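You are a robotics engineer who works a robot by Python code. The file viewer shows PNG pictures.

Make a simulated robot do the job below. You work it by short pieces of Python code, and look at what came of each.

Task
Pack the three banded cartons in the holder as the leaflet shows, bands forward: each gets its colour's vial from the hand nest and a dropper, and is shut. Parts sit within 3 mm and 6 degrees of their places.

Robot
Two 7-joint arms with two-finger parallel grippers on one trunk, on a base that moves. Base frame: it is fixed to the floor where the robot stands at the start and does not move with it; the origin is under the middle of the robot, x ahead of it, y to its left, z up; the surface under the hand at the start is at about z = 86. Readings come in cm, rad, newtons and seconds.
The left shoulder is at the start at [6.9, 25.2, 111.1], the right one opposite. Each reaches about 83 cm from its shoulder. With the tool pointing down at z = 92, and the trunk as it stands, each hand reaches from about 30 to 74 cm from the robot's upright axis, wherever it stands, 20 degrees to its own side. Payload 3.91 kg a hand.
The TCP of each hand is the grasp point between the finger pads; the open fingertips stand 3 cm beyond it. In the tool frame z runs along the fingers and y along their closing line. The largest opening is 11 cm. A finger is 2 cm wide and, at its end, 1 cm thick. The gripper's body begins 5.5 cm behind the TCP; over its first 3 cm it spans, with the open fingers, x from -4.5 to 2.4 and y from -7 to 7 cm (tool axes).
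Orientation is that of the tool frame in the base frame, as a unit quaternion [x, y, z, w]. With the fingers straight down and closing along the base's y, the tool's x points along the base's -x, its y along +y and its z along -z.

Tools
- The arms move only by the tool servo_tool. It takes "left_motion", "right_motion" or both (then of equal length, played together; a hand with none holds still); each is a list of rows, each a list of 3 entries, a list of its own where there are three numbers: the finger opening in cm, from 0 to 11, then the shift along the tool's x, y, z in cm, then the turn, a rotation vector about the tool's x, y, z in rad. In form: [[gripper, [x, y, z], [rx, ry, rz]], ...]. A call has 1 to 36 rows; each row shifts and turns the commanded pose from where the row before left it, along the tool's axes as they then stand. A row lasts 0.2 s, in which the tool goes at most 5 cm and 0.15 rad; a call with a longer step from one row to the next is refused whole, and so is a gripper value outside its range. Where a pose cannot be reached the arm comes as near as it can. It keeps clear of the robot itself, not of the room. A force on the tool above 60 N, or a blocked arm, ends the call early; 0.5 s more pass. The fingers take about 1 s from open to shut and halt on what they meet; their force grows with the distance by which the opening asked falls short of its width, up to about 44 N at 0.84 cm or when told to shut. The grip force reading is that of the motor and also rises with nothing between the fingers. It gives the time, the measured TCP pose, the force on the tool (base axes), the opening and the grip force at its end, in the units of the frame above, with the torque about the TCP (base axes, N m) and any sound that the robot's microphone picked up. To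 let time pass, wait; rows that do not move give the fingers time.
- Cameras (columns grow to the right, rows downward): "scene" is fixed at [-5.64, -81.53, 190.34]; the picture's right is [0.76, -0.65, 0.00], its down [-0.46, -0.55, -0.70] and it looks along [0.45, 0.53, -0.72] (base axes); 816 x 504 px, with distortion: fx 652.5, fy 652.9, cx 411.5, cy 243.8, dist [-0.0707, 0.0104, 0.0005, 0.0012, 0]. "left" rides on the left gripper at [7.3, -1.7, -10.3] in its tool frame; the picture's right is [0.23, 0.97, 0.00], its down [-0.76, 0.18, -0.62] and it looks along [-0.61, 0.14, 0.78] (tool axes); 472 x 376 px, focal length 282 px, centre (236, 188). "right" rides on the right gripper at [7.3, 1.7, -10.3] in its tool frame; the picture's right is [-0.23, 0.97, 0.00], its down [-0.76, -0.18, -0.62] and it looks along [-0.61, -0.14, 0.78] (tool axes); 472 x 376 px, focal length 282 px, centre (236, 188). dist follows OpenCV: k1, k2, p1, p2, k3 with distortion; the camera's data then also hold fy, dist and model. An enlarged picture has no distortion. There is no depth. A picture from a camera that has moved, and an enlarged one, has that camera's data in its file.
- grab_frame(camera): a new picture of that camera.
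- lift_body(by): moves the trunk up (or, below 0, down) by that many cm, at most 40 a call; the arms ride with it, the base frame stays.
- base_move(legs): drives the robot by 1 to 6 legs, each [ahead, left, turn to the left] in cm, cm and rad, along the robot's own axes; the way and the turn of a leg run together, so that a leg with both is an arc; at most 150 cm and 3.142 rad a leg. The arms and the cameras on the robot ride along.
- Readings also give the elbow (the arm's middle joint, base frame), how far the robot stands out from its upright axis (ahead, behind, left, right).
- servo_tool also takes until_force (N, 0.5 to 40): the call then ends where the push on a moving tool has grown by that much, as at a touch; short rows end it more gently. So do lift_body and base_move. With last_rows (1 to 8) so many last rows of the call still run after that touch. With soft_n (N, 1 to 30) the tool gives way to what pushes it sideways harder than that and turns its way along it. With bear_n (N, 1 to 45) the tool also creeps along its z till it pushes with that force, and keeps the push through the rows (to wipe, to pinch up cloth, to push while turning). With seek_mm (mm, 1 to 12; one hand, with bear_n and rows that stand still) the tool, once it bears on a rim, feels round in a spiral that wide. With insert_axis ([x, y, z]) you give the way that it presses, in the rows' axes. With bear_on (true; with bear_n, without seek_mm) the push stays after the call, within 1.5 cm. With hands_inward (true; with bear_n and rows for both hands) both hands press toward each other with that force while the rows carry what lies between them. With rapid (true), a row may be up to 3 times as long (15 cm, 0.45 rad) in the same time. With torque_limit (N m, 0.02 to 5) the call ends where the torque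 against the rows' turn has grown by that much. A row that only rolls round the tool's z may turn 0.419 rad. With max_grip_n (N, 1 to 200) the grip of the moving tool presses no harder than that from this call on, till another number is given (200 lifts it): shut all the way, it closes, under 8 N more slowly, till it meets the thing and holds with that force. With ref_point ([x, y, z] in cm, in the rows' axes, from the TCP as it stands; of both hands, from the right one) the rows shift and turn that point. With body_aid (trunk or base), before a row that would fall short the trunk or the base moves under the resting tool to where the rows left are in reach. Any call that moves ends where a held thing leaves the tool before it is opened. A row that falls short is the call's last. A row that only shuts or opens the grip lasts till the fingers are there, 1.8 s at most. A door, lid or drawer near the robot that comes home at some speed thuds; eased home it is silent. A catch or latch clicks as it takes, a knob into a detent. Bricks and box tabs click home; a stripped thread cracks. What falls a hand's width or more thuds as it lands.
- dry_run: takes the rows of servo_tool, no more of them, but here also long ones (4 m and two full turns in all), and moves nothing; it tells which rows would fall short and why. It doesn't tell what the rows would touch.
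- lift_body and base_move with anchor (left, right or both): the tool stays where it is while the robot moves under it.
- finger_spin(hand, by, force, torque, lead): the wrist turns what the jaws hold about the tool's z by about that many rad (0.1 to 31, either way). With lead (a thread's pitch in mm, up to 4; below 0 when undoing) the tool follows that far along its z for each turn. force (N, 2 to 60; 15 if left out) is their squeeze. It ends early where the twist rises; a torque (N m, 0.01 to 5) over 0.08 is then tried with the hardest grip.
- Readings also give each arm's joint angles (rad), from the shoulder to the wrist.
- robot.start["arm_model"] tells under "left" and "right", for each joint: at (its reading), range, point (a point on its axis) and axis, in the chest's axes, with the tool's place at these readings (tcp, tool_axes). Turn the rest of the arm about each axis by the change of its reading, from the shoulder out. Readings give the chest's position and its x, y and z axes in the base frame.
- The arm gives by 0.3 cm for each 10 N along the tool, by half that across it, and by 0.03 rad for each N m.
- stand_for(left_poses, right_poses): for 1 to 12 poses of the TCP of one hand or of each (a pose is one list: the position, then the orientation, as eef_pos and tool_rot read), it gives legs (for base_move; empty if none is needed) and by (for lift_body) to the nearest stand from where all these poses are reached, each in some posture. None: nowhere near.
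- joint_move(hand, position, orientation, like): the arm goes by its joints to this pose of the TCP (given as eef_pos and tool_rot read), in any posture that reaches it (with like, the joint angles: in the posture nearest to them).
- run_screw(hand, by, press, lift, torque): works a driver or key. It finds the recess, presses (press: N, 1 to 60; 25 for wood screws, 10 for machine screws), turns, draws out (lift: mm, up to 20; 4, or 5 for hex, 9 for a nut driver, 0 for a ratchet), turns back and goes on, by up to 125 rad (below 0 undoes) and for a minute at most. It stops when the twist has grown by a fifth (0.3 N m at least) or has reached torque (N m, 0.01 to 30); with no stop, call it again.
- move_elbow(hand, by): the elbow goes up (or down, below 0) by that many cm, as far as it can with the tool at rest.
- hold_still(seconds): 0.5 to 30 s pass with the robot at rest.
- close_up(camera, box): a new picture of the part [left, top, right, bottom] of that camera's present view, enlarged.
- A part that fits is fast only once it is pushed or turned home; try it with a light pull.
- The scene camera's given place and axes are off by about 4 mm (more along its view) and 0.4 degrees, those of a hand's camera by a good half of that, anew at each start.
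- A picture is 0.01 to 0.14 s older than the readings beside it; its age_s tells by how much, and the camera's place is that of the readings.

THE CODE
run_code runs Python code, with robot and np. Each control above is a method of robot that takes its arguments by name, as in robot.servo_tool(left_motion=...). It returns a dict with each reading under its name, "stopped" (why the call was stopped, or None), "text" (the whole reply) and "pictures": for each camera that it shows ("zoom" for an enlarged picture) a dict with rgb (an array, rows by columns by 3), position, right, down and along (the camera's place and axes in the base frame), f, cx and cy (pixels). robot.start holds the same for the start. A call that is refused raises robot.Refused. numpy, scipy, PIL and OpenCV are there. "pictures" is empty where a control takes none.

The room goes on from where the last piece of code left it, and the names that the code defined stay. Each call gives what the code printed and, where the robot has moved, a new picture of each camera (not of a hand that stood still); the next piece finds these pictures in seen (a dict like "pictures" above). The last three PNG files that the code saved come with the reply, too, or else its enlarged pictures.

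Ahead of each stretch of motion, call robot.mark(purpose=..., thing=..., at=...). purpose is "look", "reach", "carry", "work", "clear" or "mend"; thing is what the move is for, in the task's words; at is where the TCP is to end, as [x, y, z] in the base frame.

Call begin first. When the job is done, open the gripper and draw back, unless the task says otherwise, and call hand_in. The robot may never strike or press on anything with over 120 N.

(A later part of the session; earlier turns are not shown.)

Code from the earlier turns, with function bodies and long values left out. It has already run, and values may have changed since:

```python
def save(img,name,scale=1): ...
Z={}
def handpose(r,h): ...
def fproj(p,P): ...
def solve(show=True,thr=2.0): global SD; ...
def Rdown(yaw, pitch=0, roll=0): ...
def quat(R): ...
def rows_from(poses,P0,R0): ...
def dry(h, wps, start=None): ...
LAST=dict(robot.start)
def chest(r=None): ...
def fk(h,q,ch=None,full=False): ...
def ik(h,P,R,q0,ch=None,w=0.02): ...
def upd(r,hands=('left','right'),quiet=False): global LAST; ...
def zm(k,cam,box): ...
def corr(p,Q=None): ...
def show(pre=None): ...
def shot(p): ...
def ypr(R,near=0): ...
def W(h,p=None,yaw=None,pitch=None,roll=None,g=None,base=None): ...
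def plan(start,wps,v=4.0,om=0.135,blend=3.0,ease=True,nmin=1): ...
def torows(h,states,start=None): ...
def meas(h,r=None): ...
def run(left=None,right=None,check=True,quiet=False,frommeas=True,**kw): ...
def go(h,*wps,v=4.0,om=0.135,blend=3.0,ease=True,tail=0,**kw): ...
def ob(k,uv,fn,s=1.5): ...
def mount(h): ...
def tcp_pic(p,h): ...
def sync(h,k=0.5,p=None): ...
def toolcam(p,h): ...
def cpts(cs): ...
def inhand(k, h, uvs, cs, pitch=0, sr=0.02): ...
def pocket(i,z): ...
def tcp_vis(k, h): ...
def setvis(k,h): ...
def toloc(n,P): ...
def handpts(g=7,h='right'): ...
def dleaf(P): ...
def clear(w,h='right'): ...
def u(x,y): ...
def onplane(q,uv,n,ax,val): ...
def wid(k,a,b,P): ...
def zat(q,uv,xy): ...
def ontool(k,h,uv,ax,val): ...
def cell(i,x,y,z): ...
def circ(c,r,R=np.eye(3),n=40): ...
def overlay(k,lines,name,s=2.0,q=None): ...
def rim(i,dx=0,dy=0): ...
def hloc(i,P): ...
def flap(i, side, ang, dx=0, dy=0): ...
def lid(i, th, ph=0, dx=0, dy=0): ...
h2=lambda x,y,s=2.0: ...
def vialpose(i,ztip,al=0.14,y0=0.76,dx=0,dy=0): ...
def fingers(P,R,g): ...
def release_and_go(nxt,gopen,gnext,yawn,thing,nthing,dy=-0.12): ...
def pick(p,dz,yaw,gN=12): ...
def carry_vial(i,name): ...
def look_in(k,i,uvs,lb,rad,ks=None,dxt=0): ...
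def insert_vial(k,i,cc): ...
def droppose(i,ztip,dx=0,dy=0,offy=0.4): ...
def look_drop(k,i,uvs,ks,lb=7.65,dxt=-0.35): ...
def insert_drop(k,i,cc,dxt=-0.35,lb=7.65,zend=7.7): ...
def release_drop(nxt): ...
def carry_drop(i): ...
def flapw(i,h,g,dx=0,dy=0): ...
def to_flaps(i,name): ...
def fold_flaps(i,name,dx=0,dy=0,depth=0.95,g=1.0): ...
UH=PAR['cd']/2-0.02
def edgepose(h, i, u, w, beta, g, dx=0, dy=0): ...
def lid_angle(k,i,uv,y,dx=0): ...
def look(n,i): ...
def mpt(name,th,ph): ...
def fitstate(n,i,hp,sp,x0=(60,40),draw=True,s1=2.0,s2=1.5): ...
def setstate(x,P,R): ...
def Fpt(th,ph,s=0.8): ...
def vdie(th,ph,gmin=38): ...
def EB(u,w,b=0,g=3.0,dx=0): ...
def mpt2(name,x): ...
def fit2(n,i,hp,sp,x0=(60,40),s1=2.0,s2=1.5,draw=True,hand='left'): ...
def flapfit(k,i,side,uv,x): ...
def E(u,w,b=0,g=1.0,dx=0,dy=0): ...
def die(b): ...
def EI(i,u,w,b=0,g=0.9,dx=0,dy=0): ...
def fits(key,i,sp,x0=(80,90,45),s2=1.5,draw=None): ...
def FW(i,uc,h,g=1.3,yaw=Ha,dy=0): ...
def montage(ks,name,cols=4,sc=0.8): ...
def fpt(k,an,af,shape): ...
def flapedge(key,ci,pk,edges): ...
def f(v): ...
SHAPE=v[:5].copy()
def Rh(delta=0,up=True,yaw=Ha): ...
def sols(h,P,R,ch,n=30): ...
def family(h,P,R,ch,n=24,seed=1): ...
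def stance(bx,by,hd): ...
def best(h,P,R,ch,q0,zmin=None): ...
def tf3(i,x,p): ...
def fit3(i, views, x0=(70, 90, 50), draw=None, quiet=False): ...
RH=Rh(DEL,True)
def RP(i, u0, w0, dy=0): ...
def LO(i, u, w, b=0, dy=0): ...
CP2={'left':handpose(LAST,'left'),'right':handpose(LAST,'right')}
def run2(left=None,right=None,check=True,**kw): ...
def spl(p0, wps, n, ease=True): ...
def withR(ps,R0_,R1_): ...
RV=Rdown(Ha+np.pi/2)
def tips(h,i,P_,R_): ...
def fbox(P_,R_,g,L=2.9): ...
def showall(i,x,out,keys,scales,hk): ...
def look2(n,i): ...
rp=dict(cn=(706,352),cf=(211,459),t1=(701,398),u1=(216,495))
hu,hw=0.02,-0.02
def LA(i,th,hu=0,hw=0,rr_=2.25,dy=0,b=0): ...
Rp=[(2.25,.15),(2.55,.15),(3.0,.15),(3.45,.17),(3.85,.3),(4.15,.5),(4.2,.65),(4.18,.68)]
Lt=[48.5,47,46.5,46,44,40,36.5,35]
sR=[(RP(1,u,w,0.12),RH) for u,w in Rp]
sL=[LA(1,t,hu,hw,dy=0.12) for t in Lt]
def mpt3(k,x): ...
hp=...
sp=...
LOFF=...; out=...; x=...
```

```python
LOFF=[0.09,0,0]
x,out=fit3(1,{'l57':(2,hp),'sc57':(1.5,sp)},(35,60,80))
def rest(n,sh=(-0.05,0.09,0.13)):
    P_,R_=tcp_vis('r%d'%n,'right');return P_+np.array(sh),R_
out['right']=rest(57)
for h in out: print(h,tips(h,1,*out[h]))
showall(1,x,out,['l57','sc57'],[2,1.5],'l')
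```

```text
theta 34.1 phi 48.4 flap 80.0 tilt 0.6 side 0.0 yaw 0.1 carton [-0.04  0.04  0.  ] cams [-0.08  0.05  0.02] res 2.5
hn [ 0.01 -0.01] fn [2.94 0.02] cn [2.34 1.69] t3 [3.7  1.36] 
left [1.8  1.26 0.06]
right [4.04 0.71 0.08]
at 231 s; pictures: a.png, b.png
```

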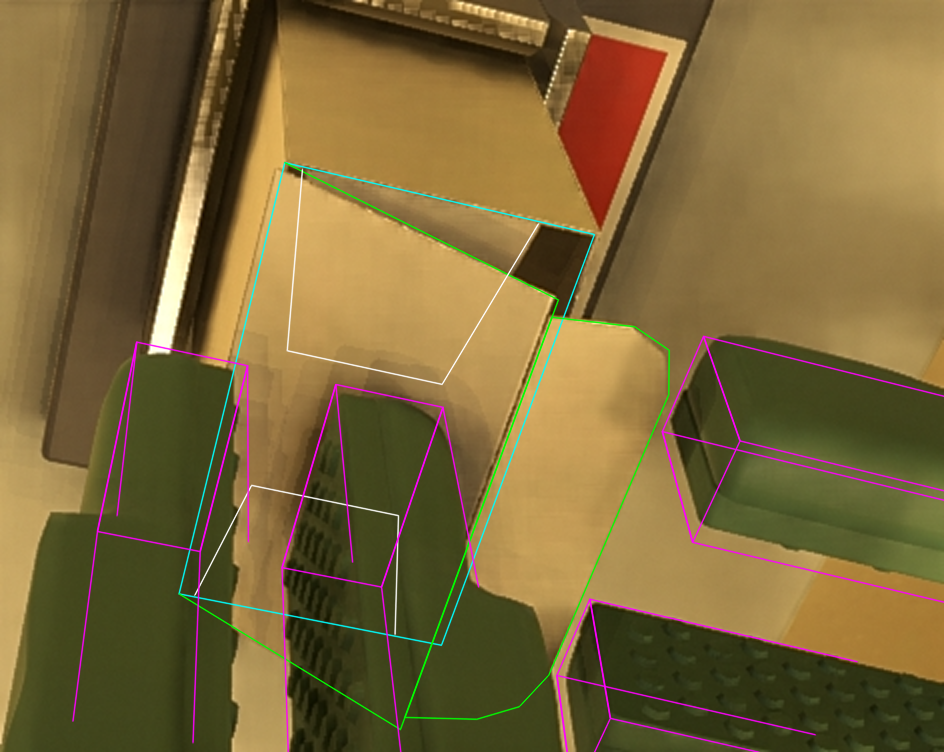

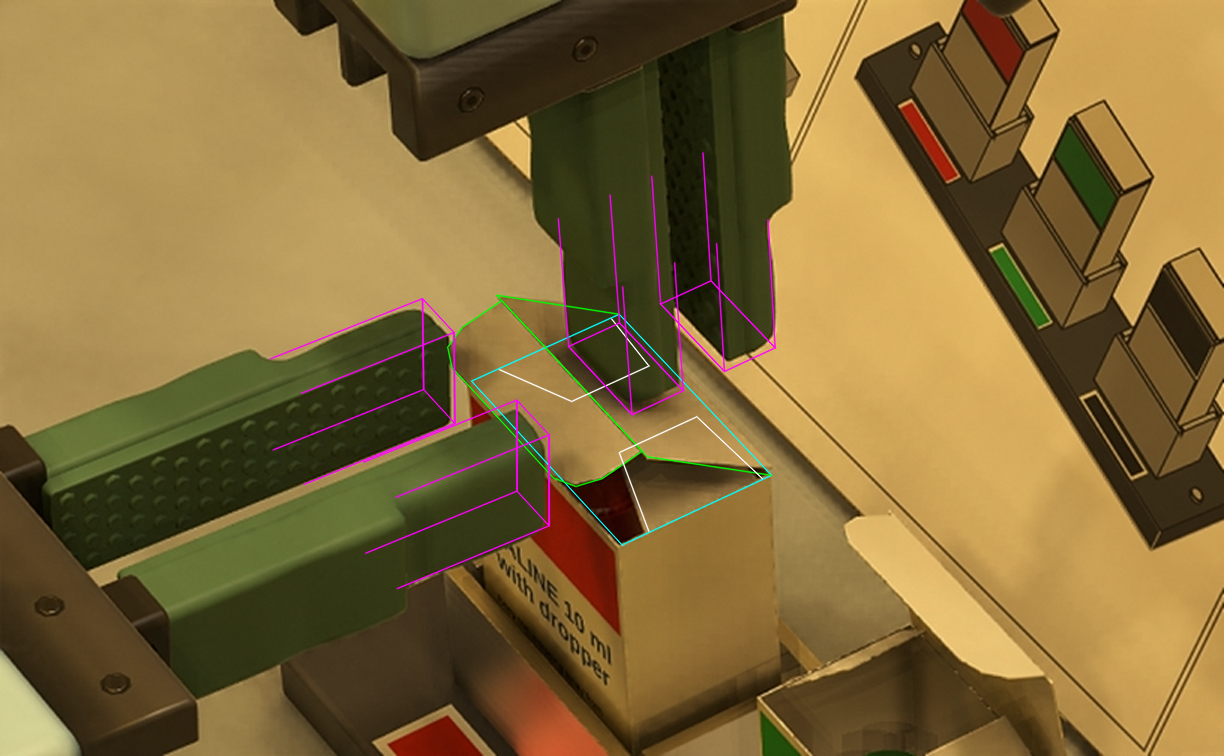

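```python
CP2['left']=out['left'];CP2['right']=(RP(1,4.11,0.68,0.06),out['right'][1])
Rp=[(4.08,1.2),(3.9,1.68),(3.58,1.7),(3.43,1.38),(3.28,1.1),(3.08,0.87),(2.88,0.7),(2.72,0.58),(2.62,0.52)]
sR=[(RP(1,u,w,0.06),RH) for u,w in Rp]
robot.mark(purpose='work',thing='tuck flap of the red carton',at=sR[-1][0].tolist())
r=run2(right=sR+sR[-1:]*2)
look2(58,1)
```

```text
stopped: None t 232.8 rows 11 ['heard: thud']
right read-cmd [ 0.02 -0.2  -0.14] [ 0.   -0.01  0.  ] F [-0.7, -0.2, -0.02] g 1.97 q [1.761, -0.127, -1.738, 1.709, -0.239, -1.798, -1.473]
left pic [1.7  1.25 0.01] right pic [ 2.58  0.45 -0.06]
at 233 s; pictures: scene, right, a.png, b.png, c.png
```

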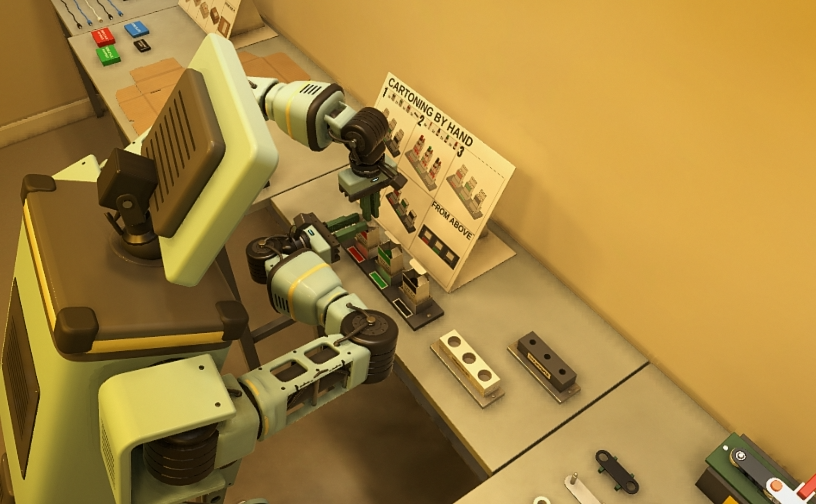

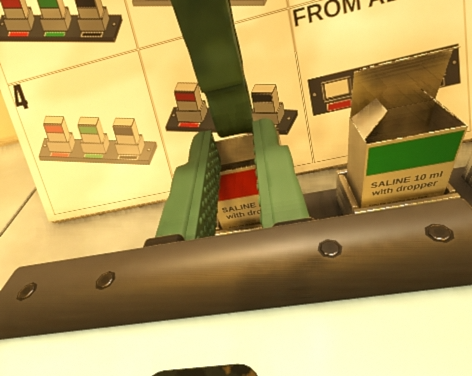

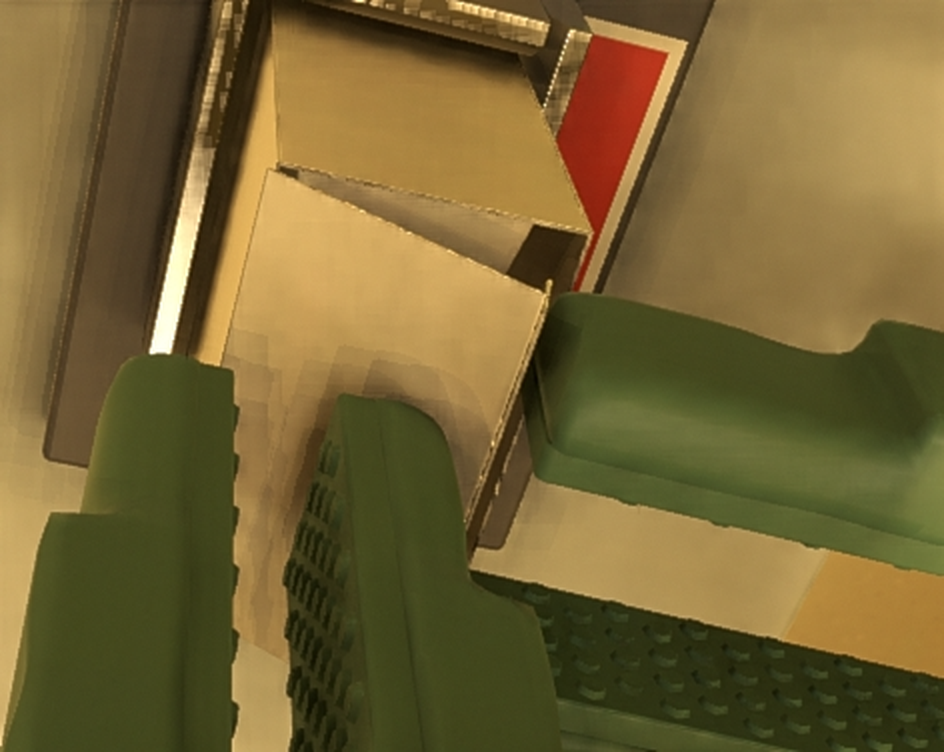

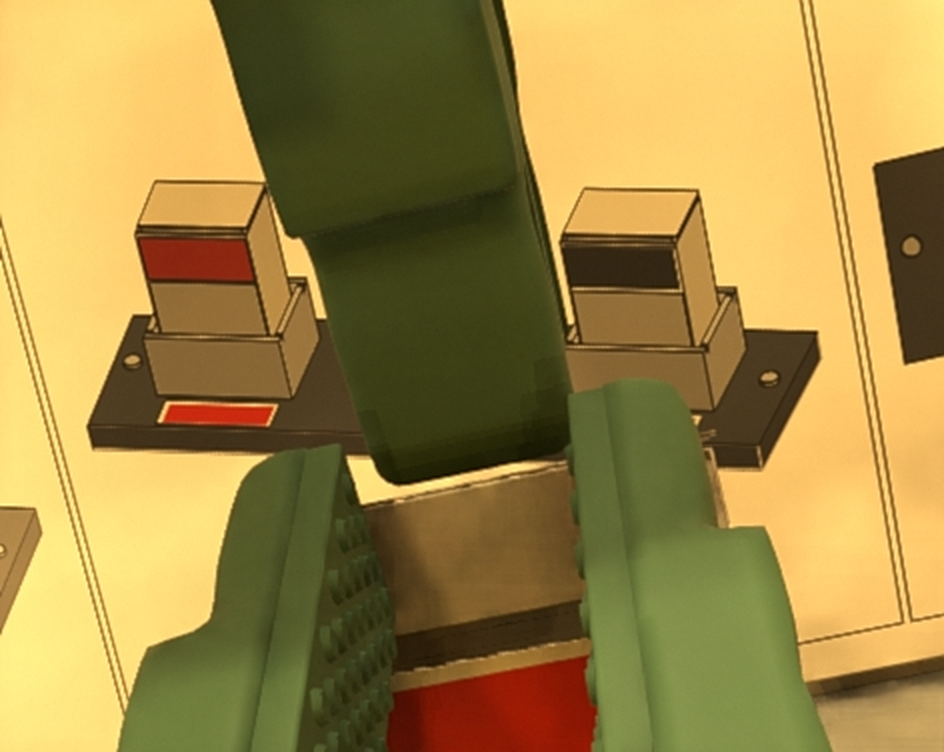

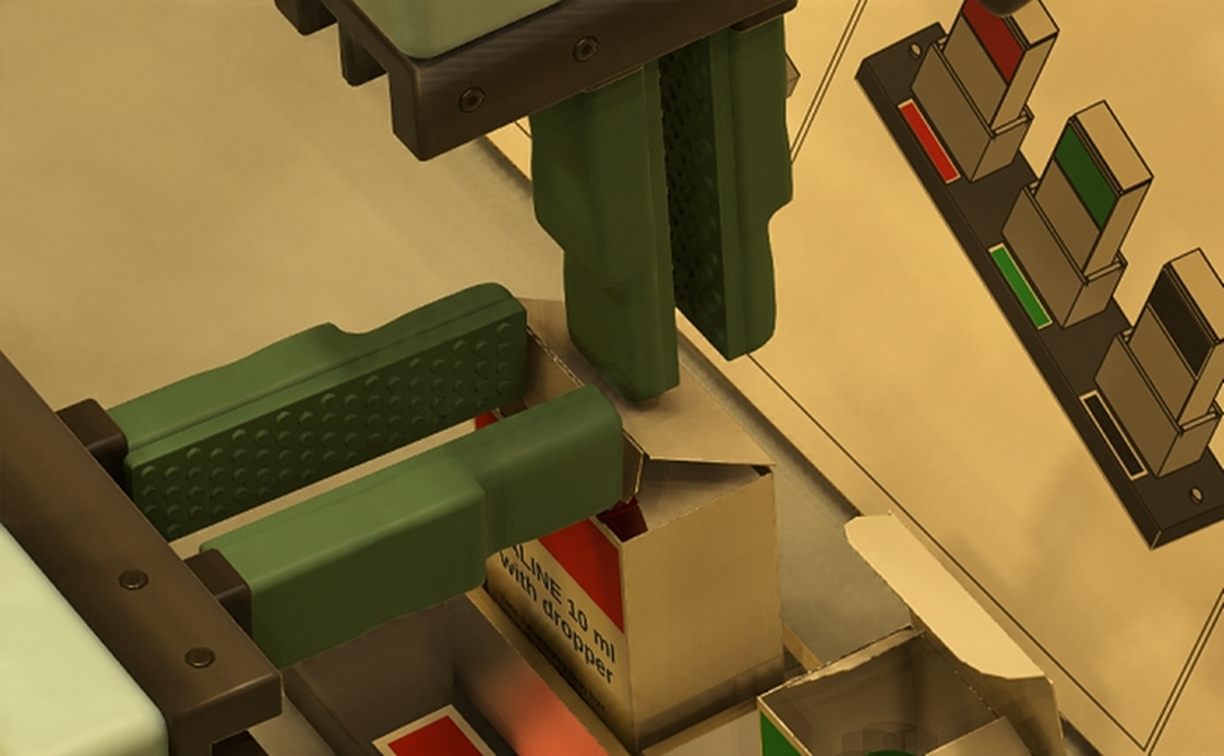

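```python
def LA(i,ang,rr_=2.2,dy=0,b=0,hu=0,hw=0):
    t=np.radians(ang);return LO(i,hu+rr_*np.cos(t),hw+rr_*np.sin(t),b,dy)
Rp=[(2.63,.5),(2.65,.47),(2.68,.45),(2.72,.45),(2.85,.47),(3.3,.55),(3.8,.65),(4.2,.7)]
Lt=[(32,2.2),(29,2.2),(26,2.2),(23,2.2),(21,2.22),(19,2.26),(17,2.3),(15,2.35)]
sR=[(RP(1,u,w,0.06),RH) for u,w in Rp];sL=[LA(1,t,r_,0.06) for t,r_ in Lt]
robot.mark(purpose='work',thing='lid of the red carton',at=sL[-1][0].tolist())
r=run2(left=sL+sL[-1:]*2,right=sR,until_force=4)
look2(59,1)
```

```text
stopped: None t 235.0 rows 10 []
left read-cmd [-0.07 -0.05  0.01] [ 0. -0.  0.] F [-0.01, 0.14, -0.15] g 0.81 q [2.307, 0.503, -1.728, 1.564, -1.368, 1.534, -0.459]
right read-cmd [ 0.13 -0.05 -0.12] [ 0.   -0.01  0.01] F [-0.05, 0.0, -0.05] g 1.97 q [1.756, -0.133, -1.742, 1.752, -0.248, -1.847, -1.484]
left pic [2.28 0.68 0.16] right pic [ 4.21  0.73 -0.14]
at 235 s; pictures: scene, right, left, a.png, b.png, c.png
```

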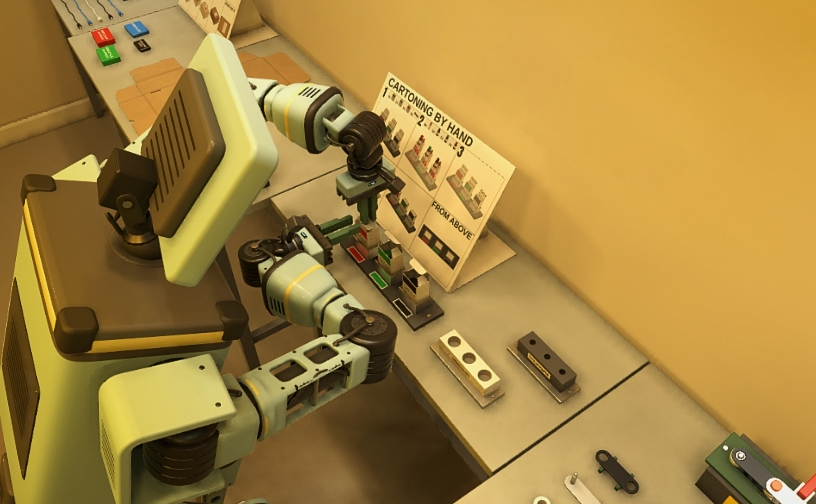

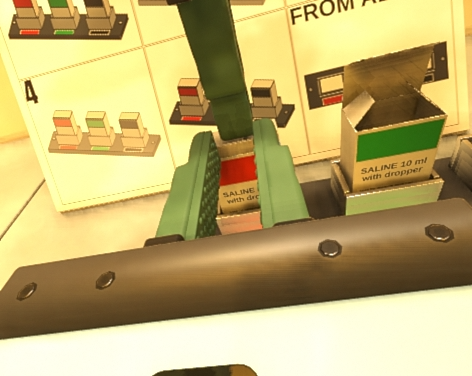

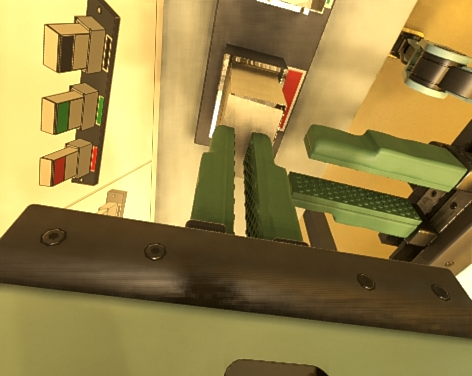

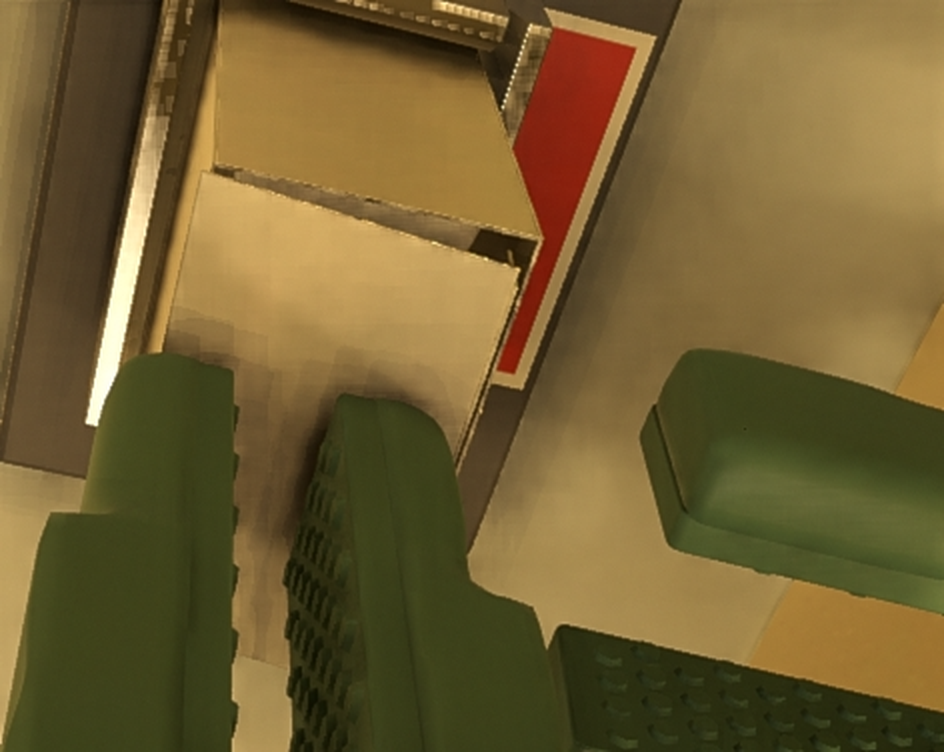

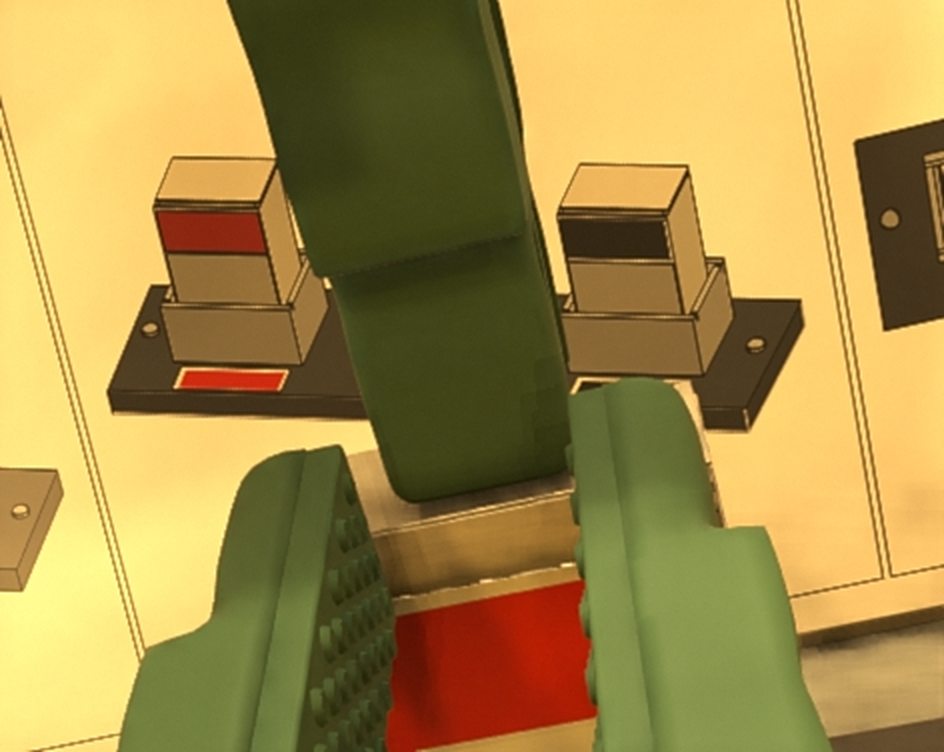

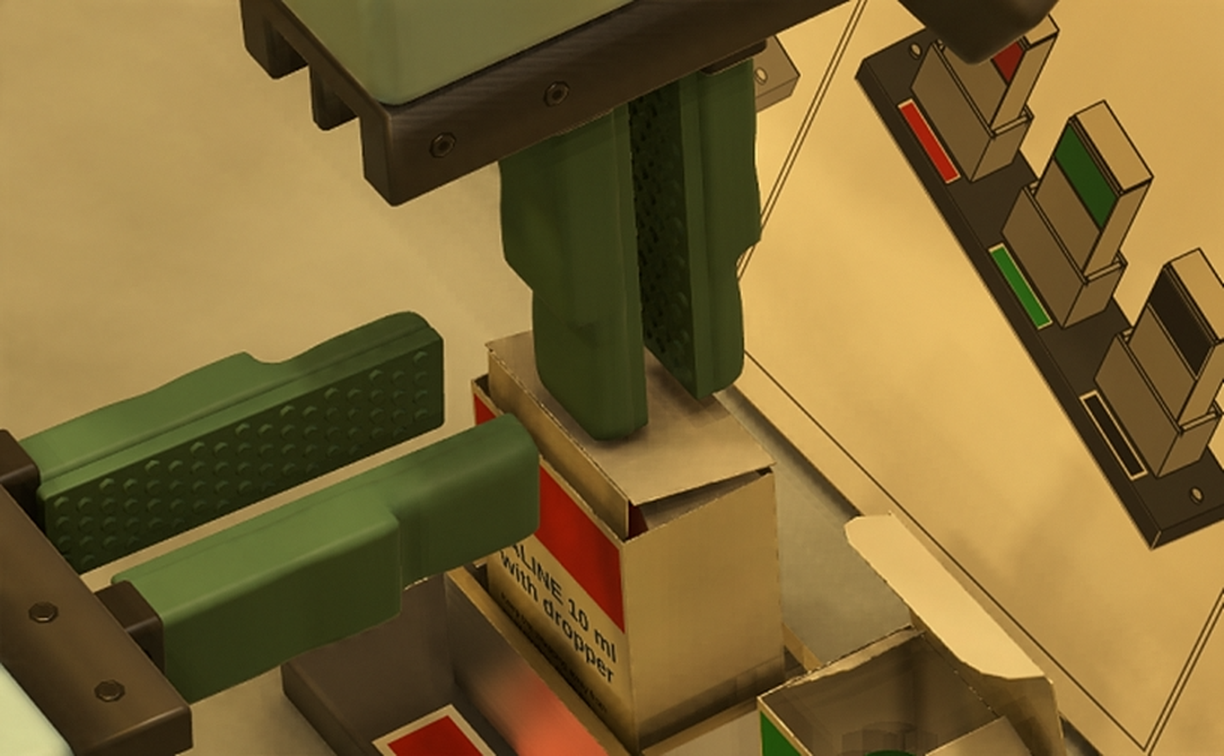

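```python
Lp=[(2.36,.48,1),(2.45,.33,2),(2.52,.2,3),(2.55,.09,3),(2.55,0.0,3),(2.55,-0.05,3)]
sL=[LO(1,u,w,b,0.06) for u,w,b in Lp];sL+=sL[-1:]*3
sR=[(p,RH) for p in spl(CP2['right'][0],[RP(1,4.6,0.9,-2.0),RP(0,4.4,1.25,1.5),RP(0,3.7,1.3,0.05)],8)]
robot.mark(purpose='work',thing='lid of the red carton',at=sL[-1][0].tolist())
r=run2(left=sL,right=sR)
look2(60,1)
```

```text
stopped: None t 236.9 rows 9 ['heard: thud']
left read-cmd [ 0.02 -0.05  0.1 ] [0.01 0.   0.01] F [0.8, -0.6, 4.4] g 0.81 q [2.309, 0.522, -1.735, 1.627, -1.417, 1.499, -0.414]
right read-cmd [-0.09 -0.13 -0.16] [ 0.   -0.01  0.01] F [-0.4, -0.1, 0.5] g 1.97 q [1.798, 0.134, -1.761, 2.021, -0.257, -1.847, -1.468]
left pic [2.58 0.07 0.05] right pic [ 3.68  1.11 -9.01]
at 237 s; pictures: scene, right, left, a.png, b.png, c.png
```

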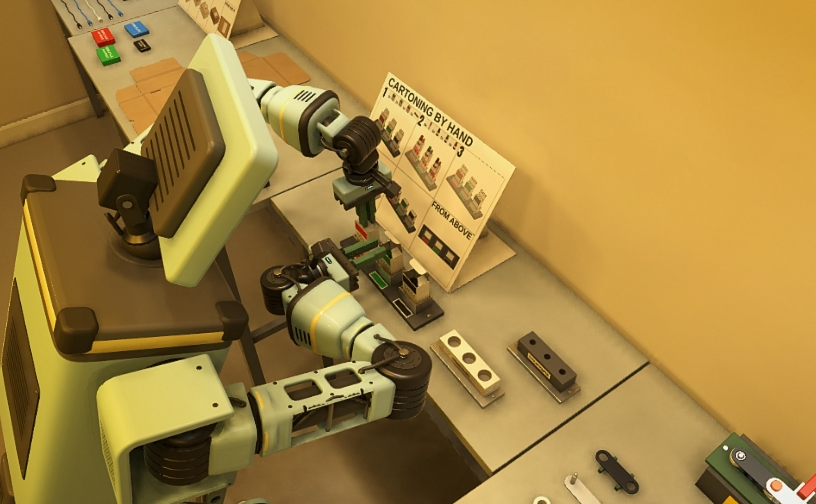

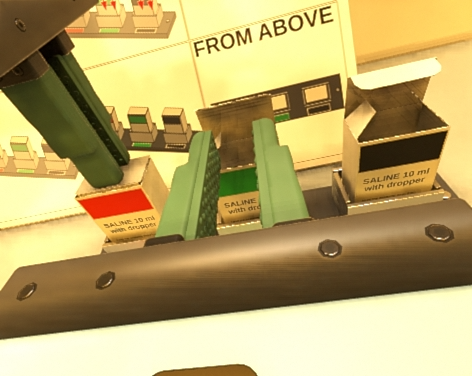

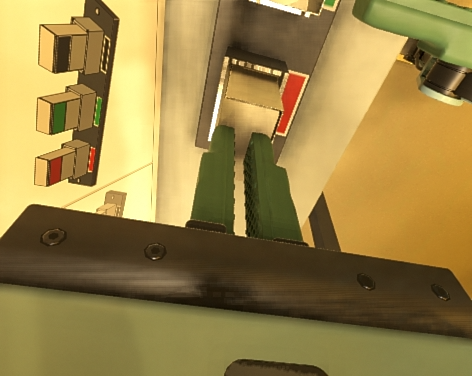

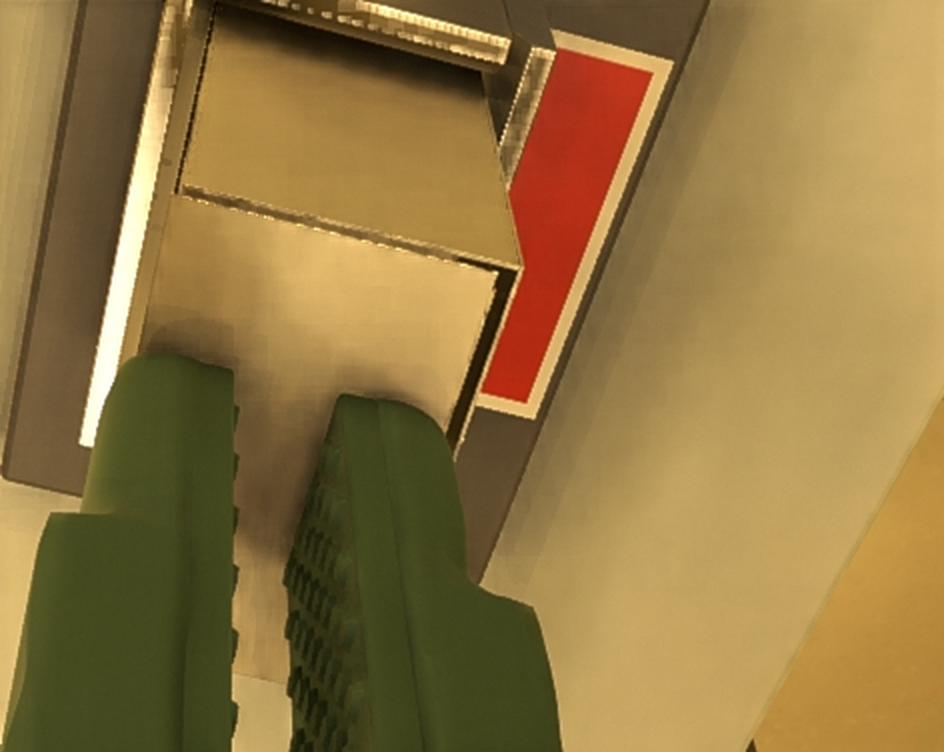

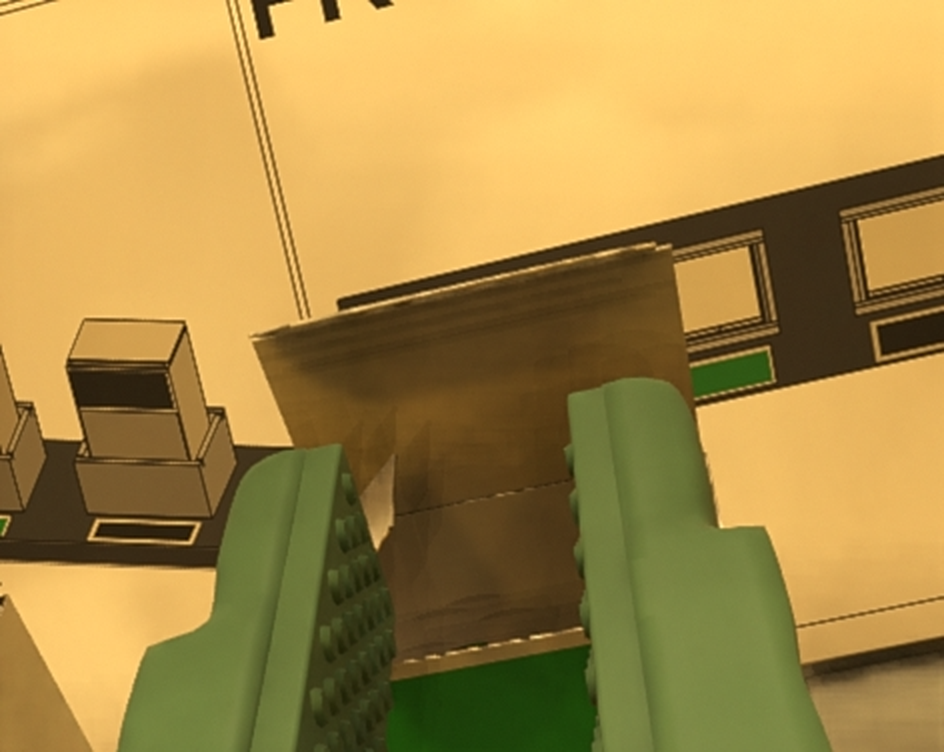

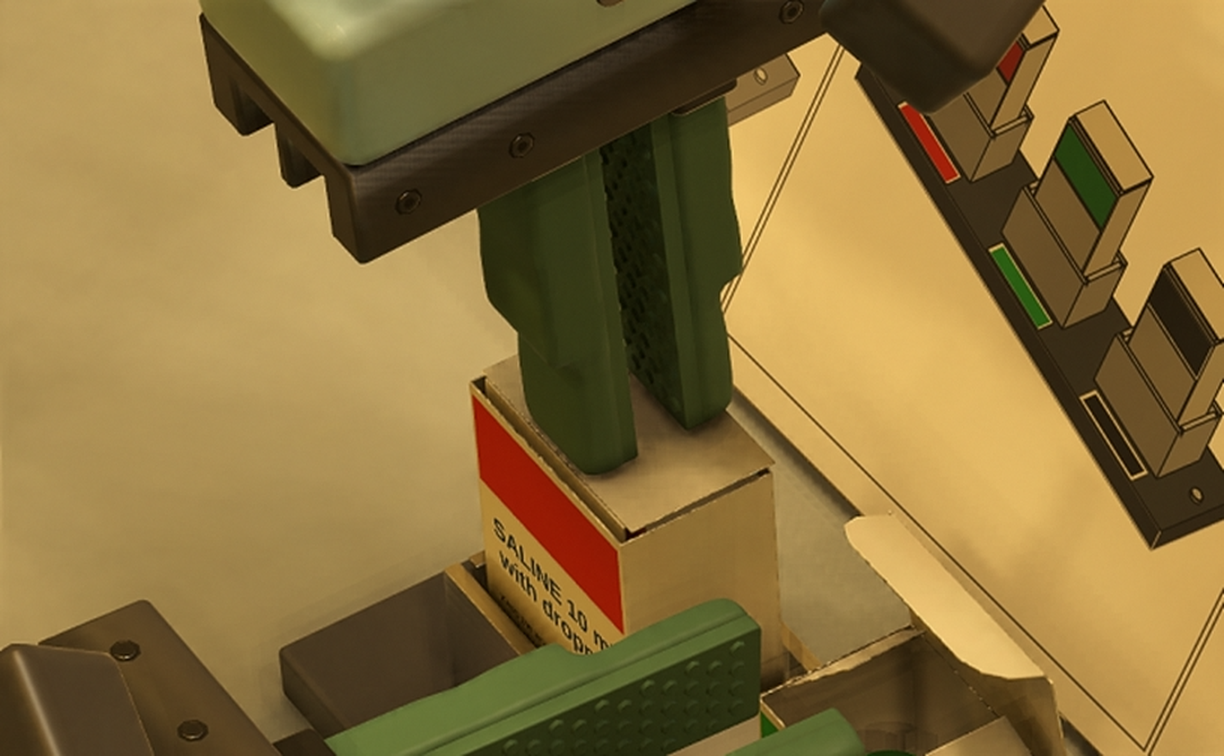

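```python
Lp=[(2.55,0.1,3),(2.55,.25,3),(2.55,.5,2),(2.5,.9,1),(2.4,1.5,0),(2.3,2.0,0)]
sL=[LO(1,u,w,b,0.06) for u,w,b in Lp]
robot.mark(purpose='clear',thing='lid of the red carton',at=sL[-1][0].tolist())
r=run2(left=sL)
look2(61,1)
zm('rr61','right',[60,130,190,234]);save(Z['rr61']['rgb'],'b.png',2)
```

```text
stopped: None t 238.5 rows 6 []
left read-cmd [ 0.06 -0.07  0.05] [0.   0.   0.01] F [-0.3, -0.6, -0.1] g 0.81 q [2.342, 0.494, -1.731, 1.546, -1.335, 1.548, -0.468]
left pic [2.26 2.19 0.05] right pic [ 3.68  1.1  -8.99]
at 239 s; pictures: scene, left, a.png, c.png, b.png
```

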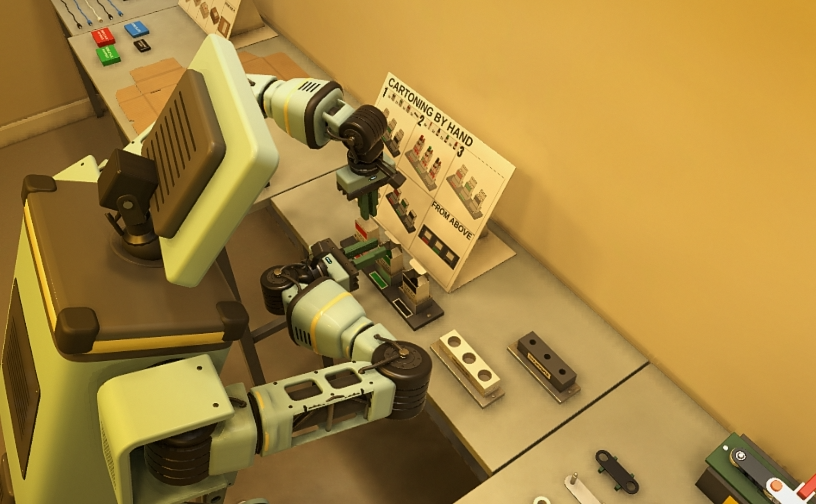

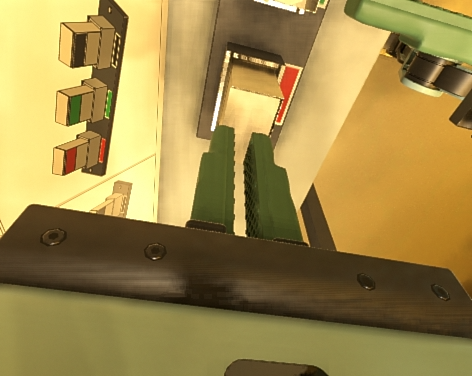

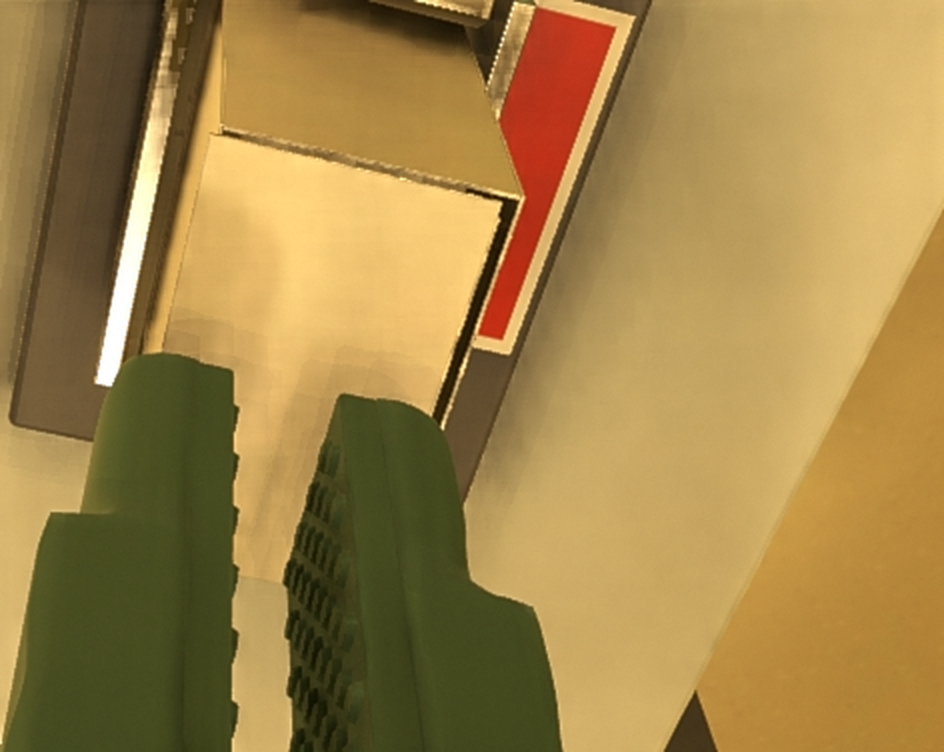

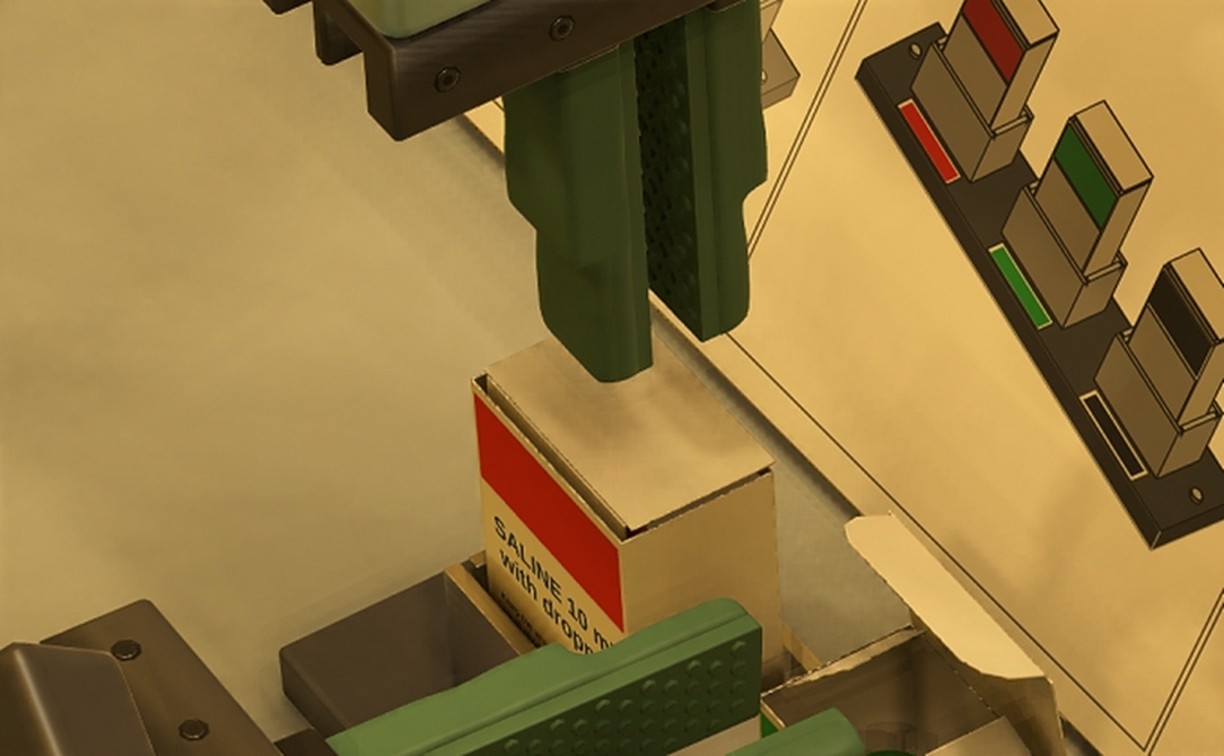

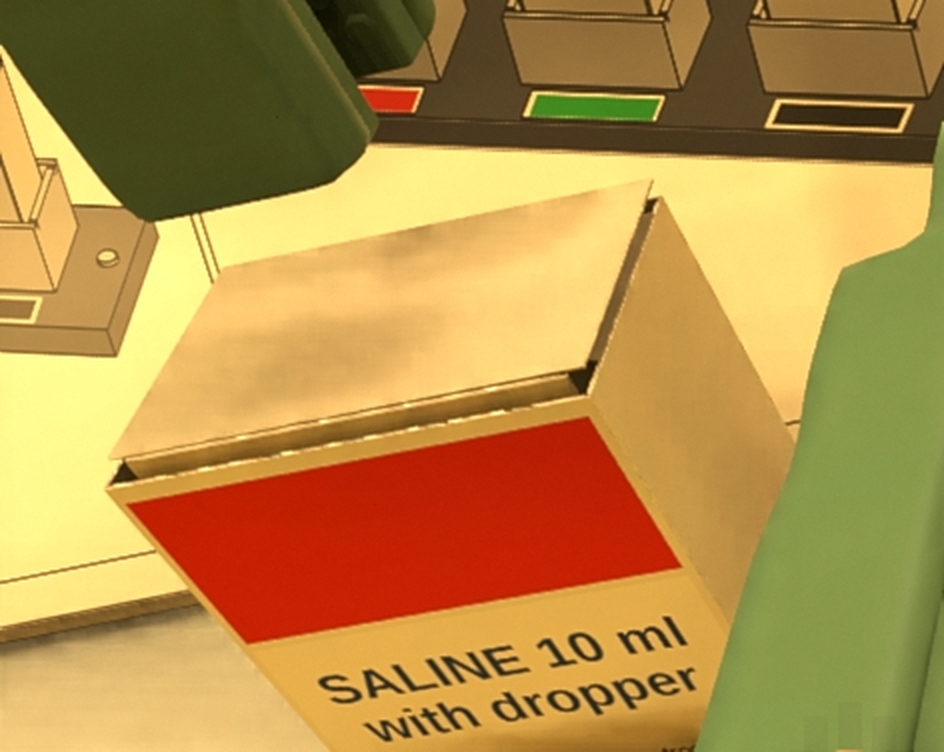

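```python
CP2['left']=(0.5*(tcp_vis('l61','left')[0]+handpose(LAST,'left')[0])+[-0.04,0.02,0],handpose(LAST,'left')[1])
sL=withR(spl(CP2['left'][0],[LO(1,0.0,2.25,0,-3.5)[0],LO(0,-0.4,2.3,0,3.0)[0],LO(0,-0.3,2.3,0,0.05)[0]],7),CP2['left'][1],RV)
robot.mark(purpose='reach',thing='lid of the green carton',at=sL[-1][0].tolist())
r=run2(left=sL)
look2(62,0)
```

```text
stopped: None t 240.3 rows 7 []
left read-cmd [-0.12 -0.01 -0.01] [ 0. -0. -0.] F [0.0, -1.3, 0.6] g 0.81 q [2.306, 0.218, -1.703, 1.25, -1.335, 1.564, -0.49]
left pic [-0.21  2.21  0.2 ] right pic [3.67 1.1  0.02]
at 240 s; pictures: scene, left, a.png, b.png, c.png
```

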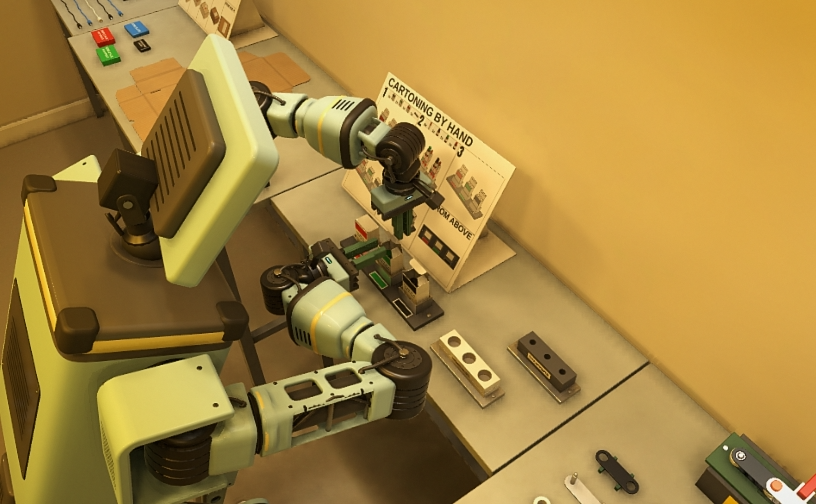

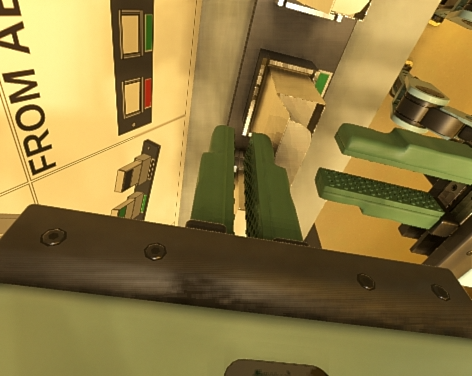

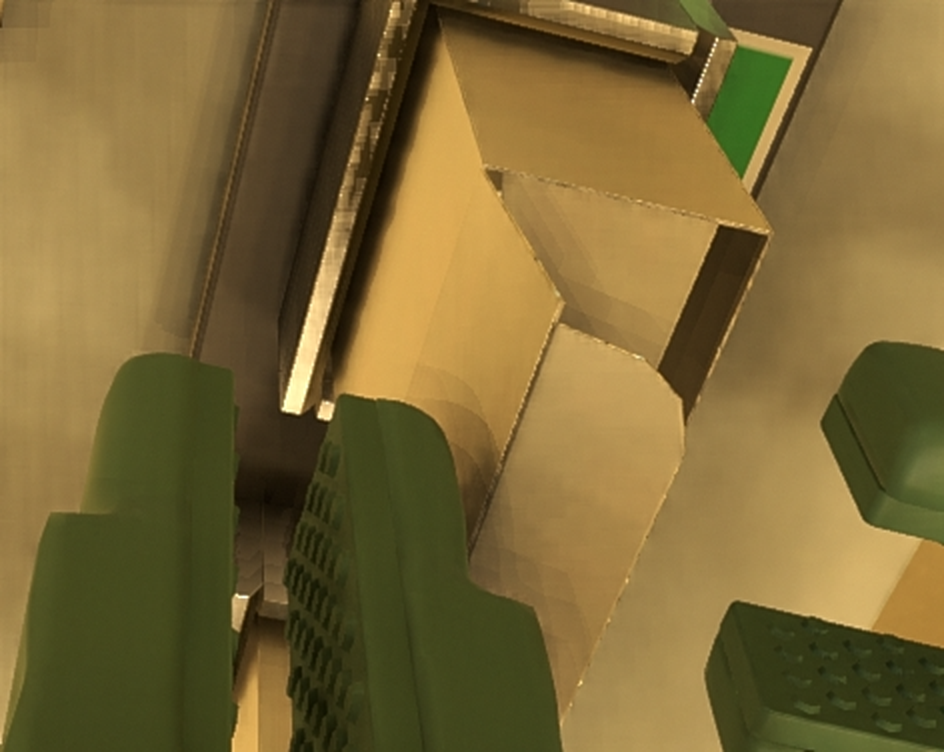

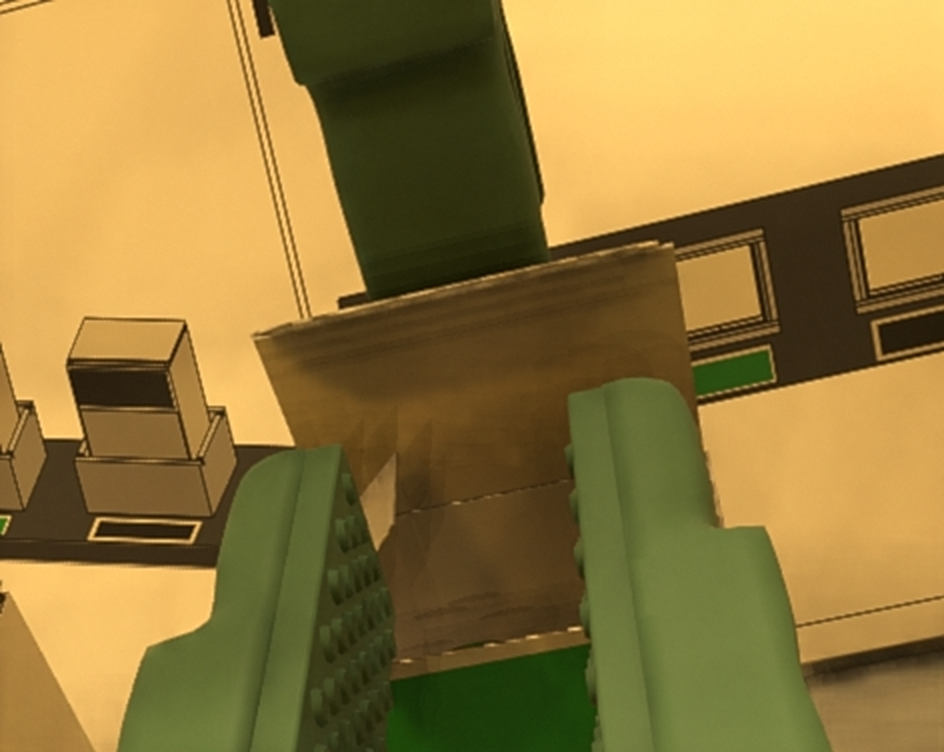

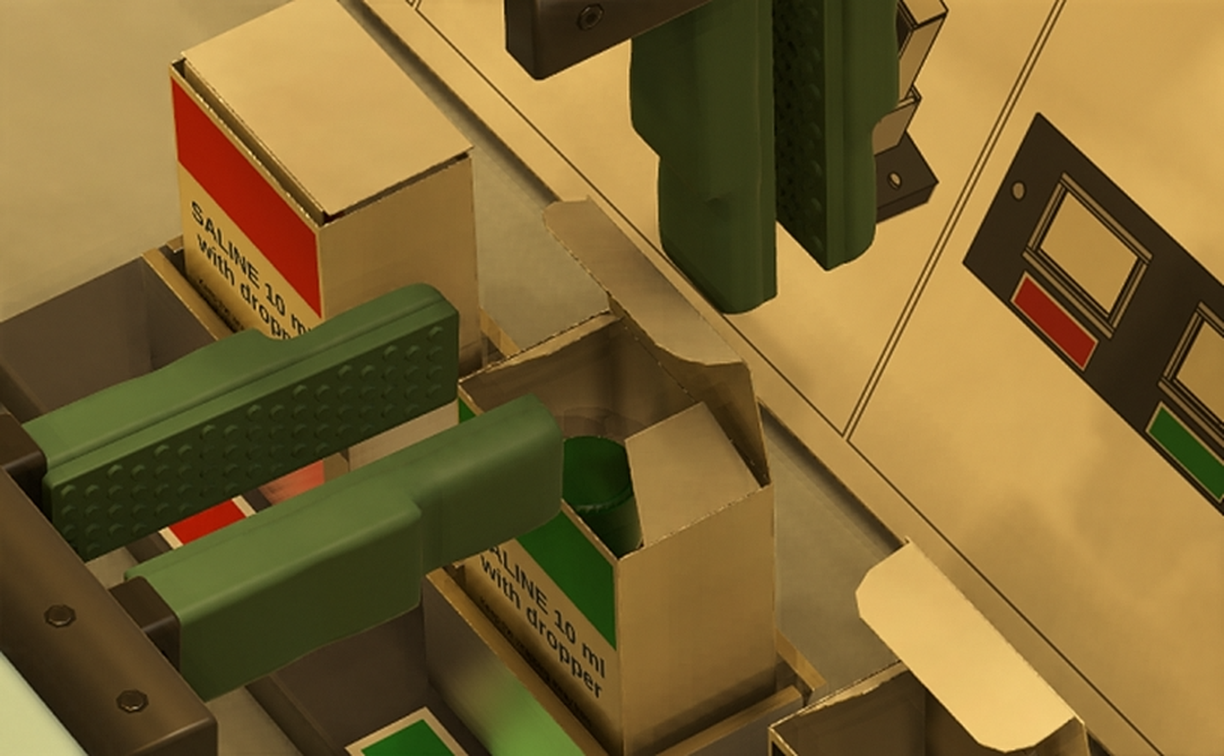

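```python
hp=dict(hn=(484,166),fn=(771,232),cn=(565,302),t0=(560,323),t1=(645,360),t2=(682,397),t3=(685,447),d0=(718,225))
sp=dict(fn=(620,560),hn=(772,483),ff=(457,381),cn=(749,365),t1=(697,363),t2=(670,353),d1=(626,438),d2=(704,404),cf=(587,197),u1=(556,201),u2=(543,212))
rp=dict(cn=(672,243),cf=(253,335),e2=(396,453),e1=(394,527))
x,out=fit3(0,{'l62':(2,hp),'sc62':(1.5,sp),'r62':(2,rp)},(83,55,48))
for h in out: print(h,tips(h,0,*out[h]))
showall(0,x,out,['l62','r62','sc62'],[2,2,1.5],'lr')
```

```text
theta 81.5 phi 55.3 flap 48.1 tilt -0.1 side -0.1 yaw -0.4 carton [-0.04  0.07 -0.02] cams [-0.06 -0.06  0.02 -0.04  0.03  0.03] res 2.2
hn [ 0.03 -0.01] fn [ 2.96 -0.02] cn [0.39 2.84] t3 [1.65 3.45] 
left [-0.16  2.23  0.13]
right [3.71 1.13 0.05]
at 240 s; pictures: a.png, b.png, c.png
```

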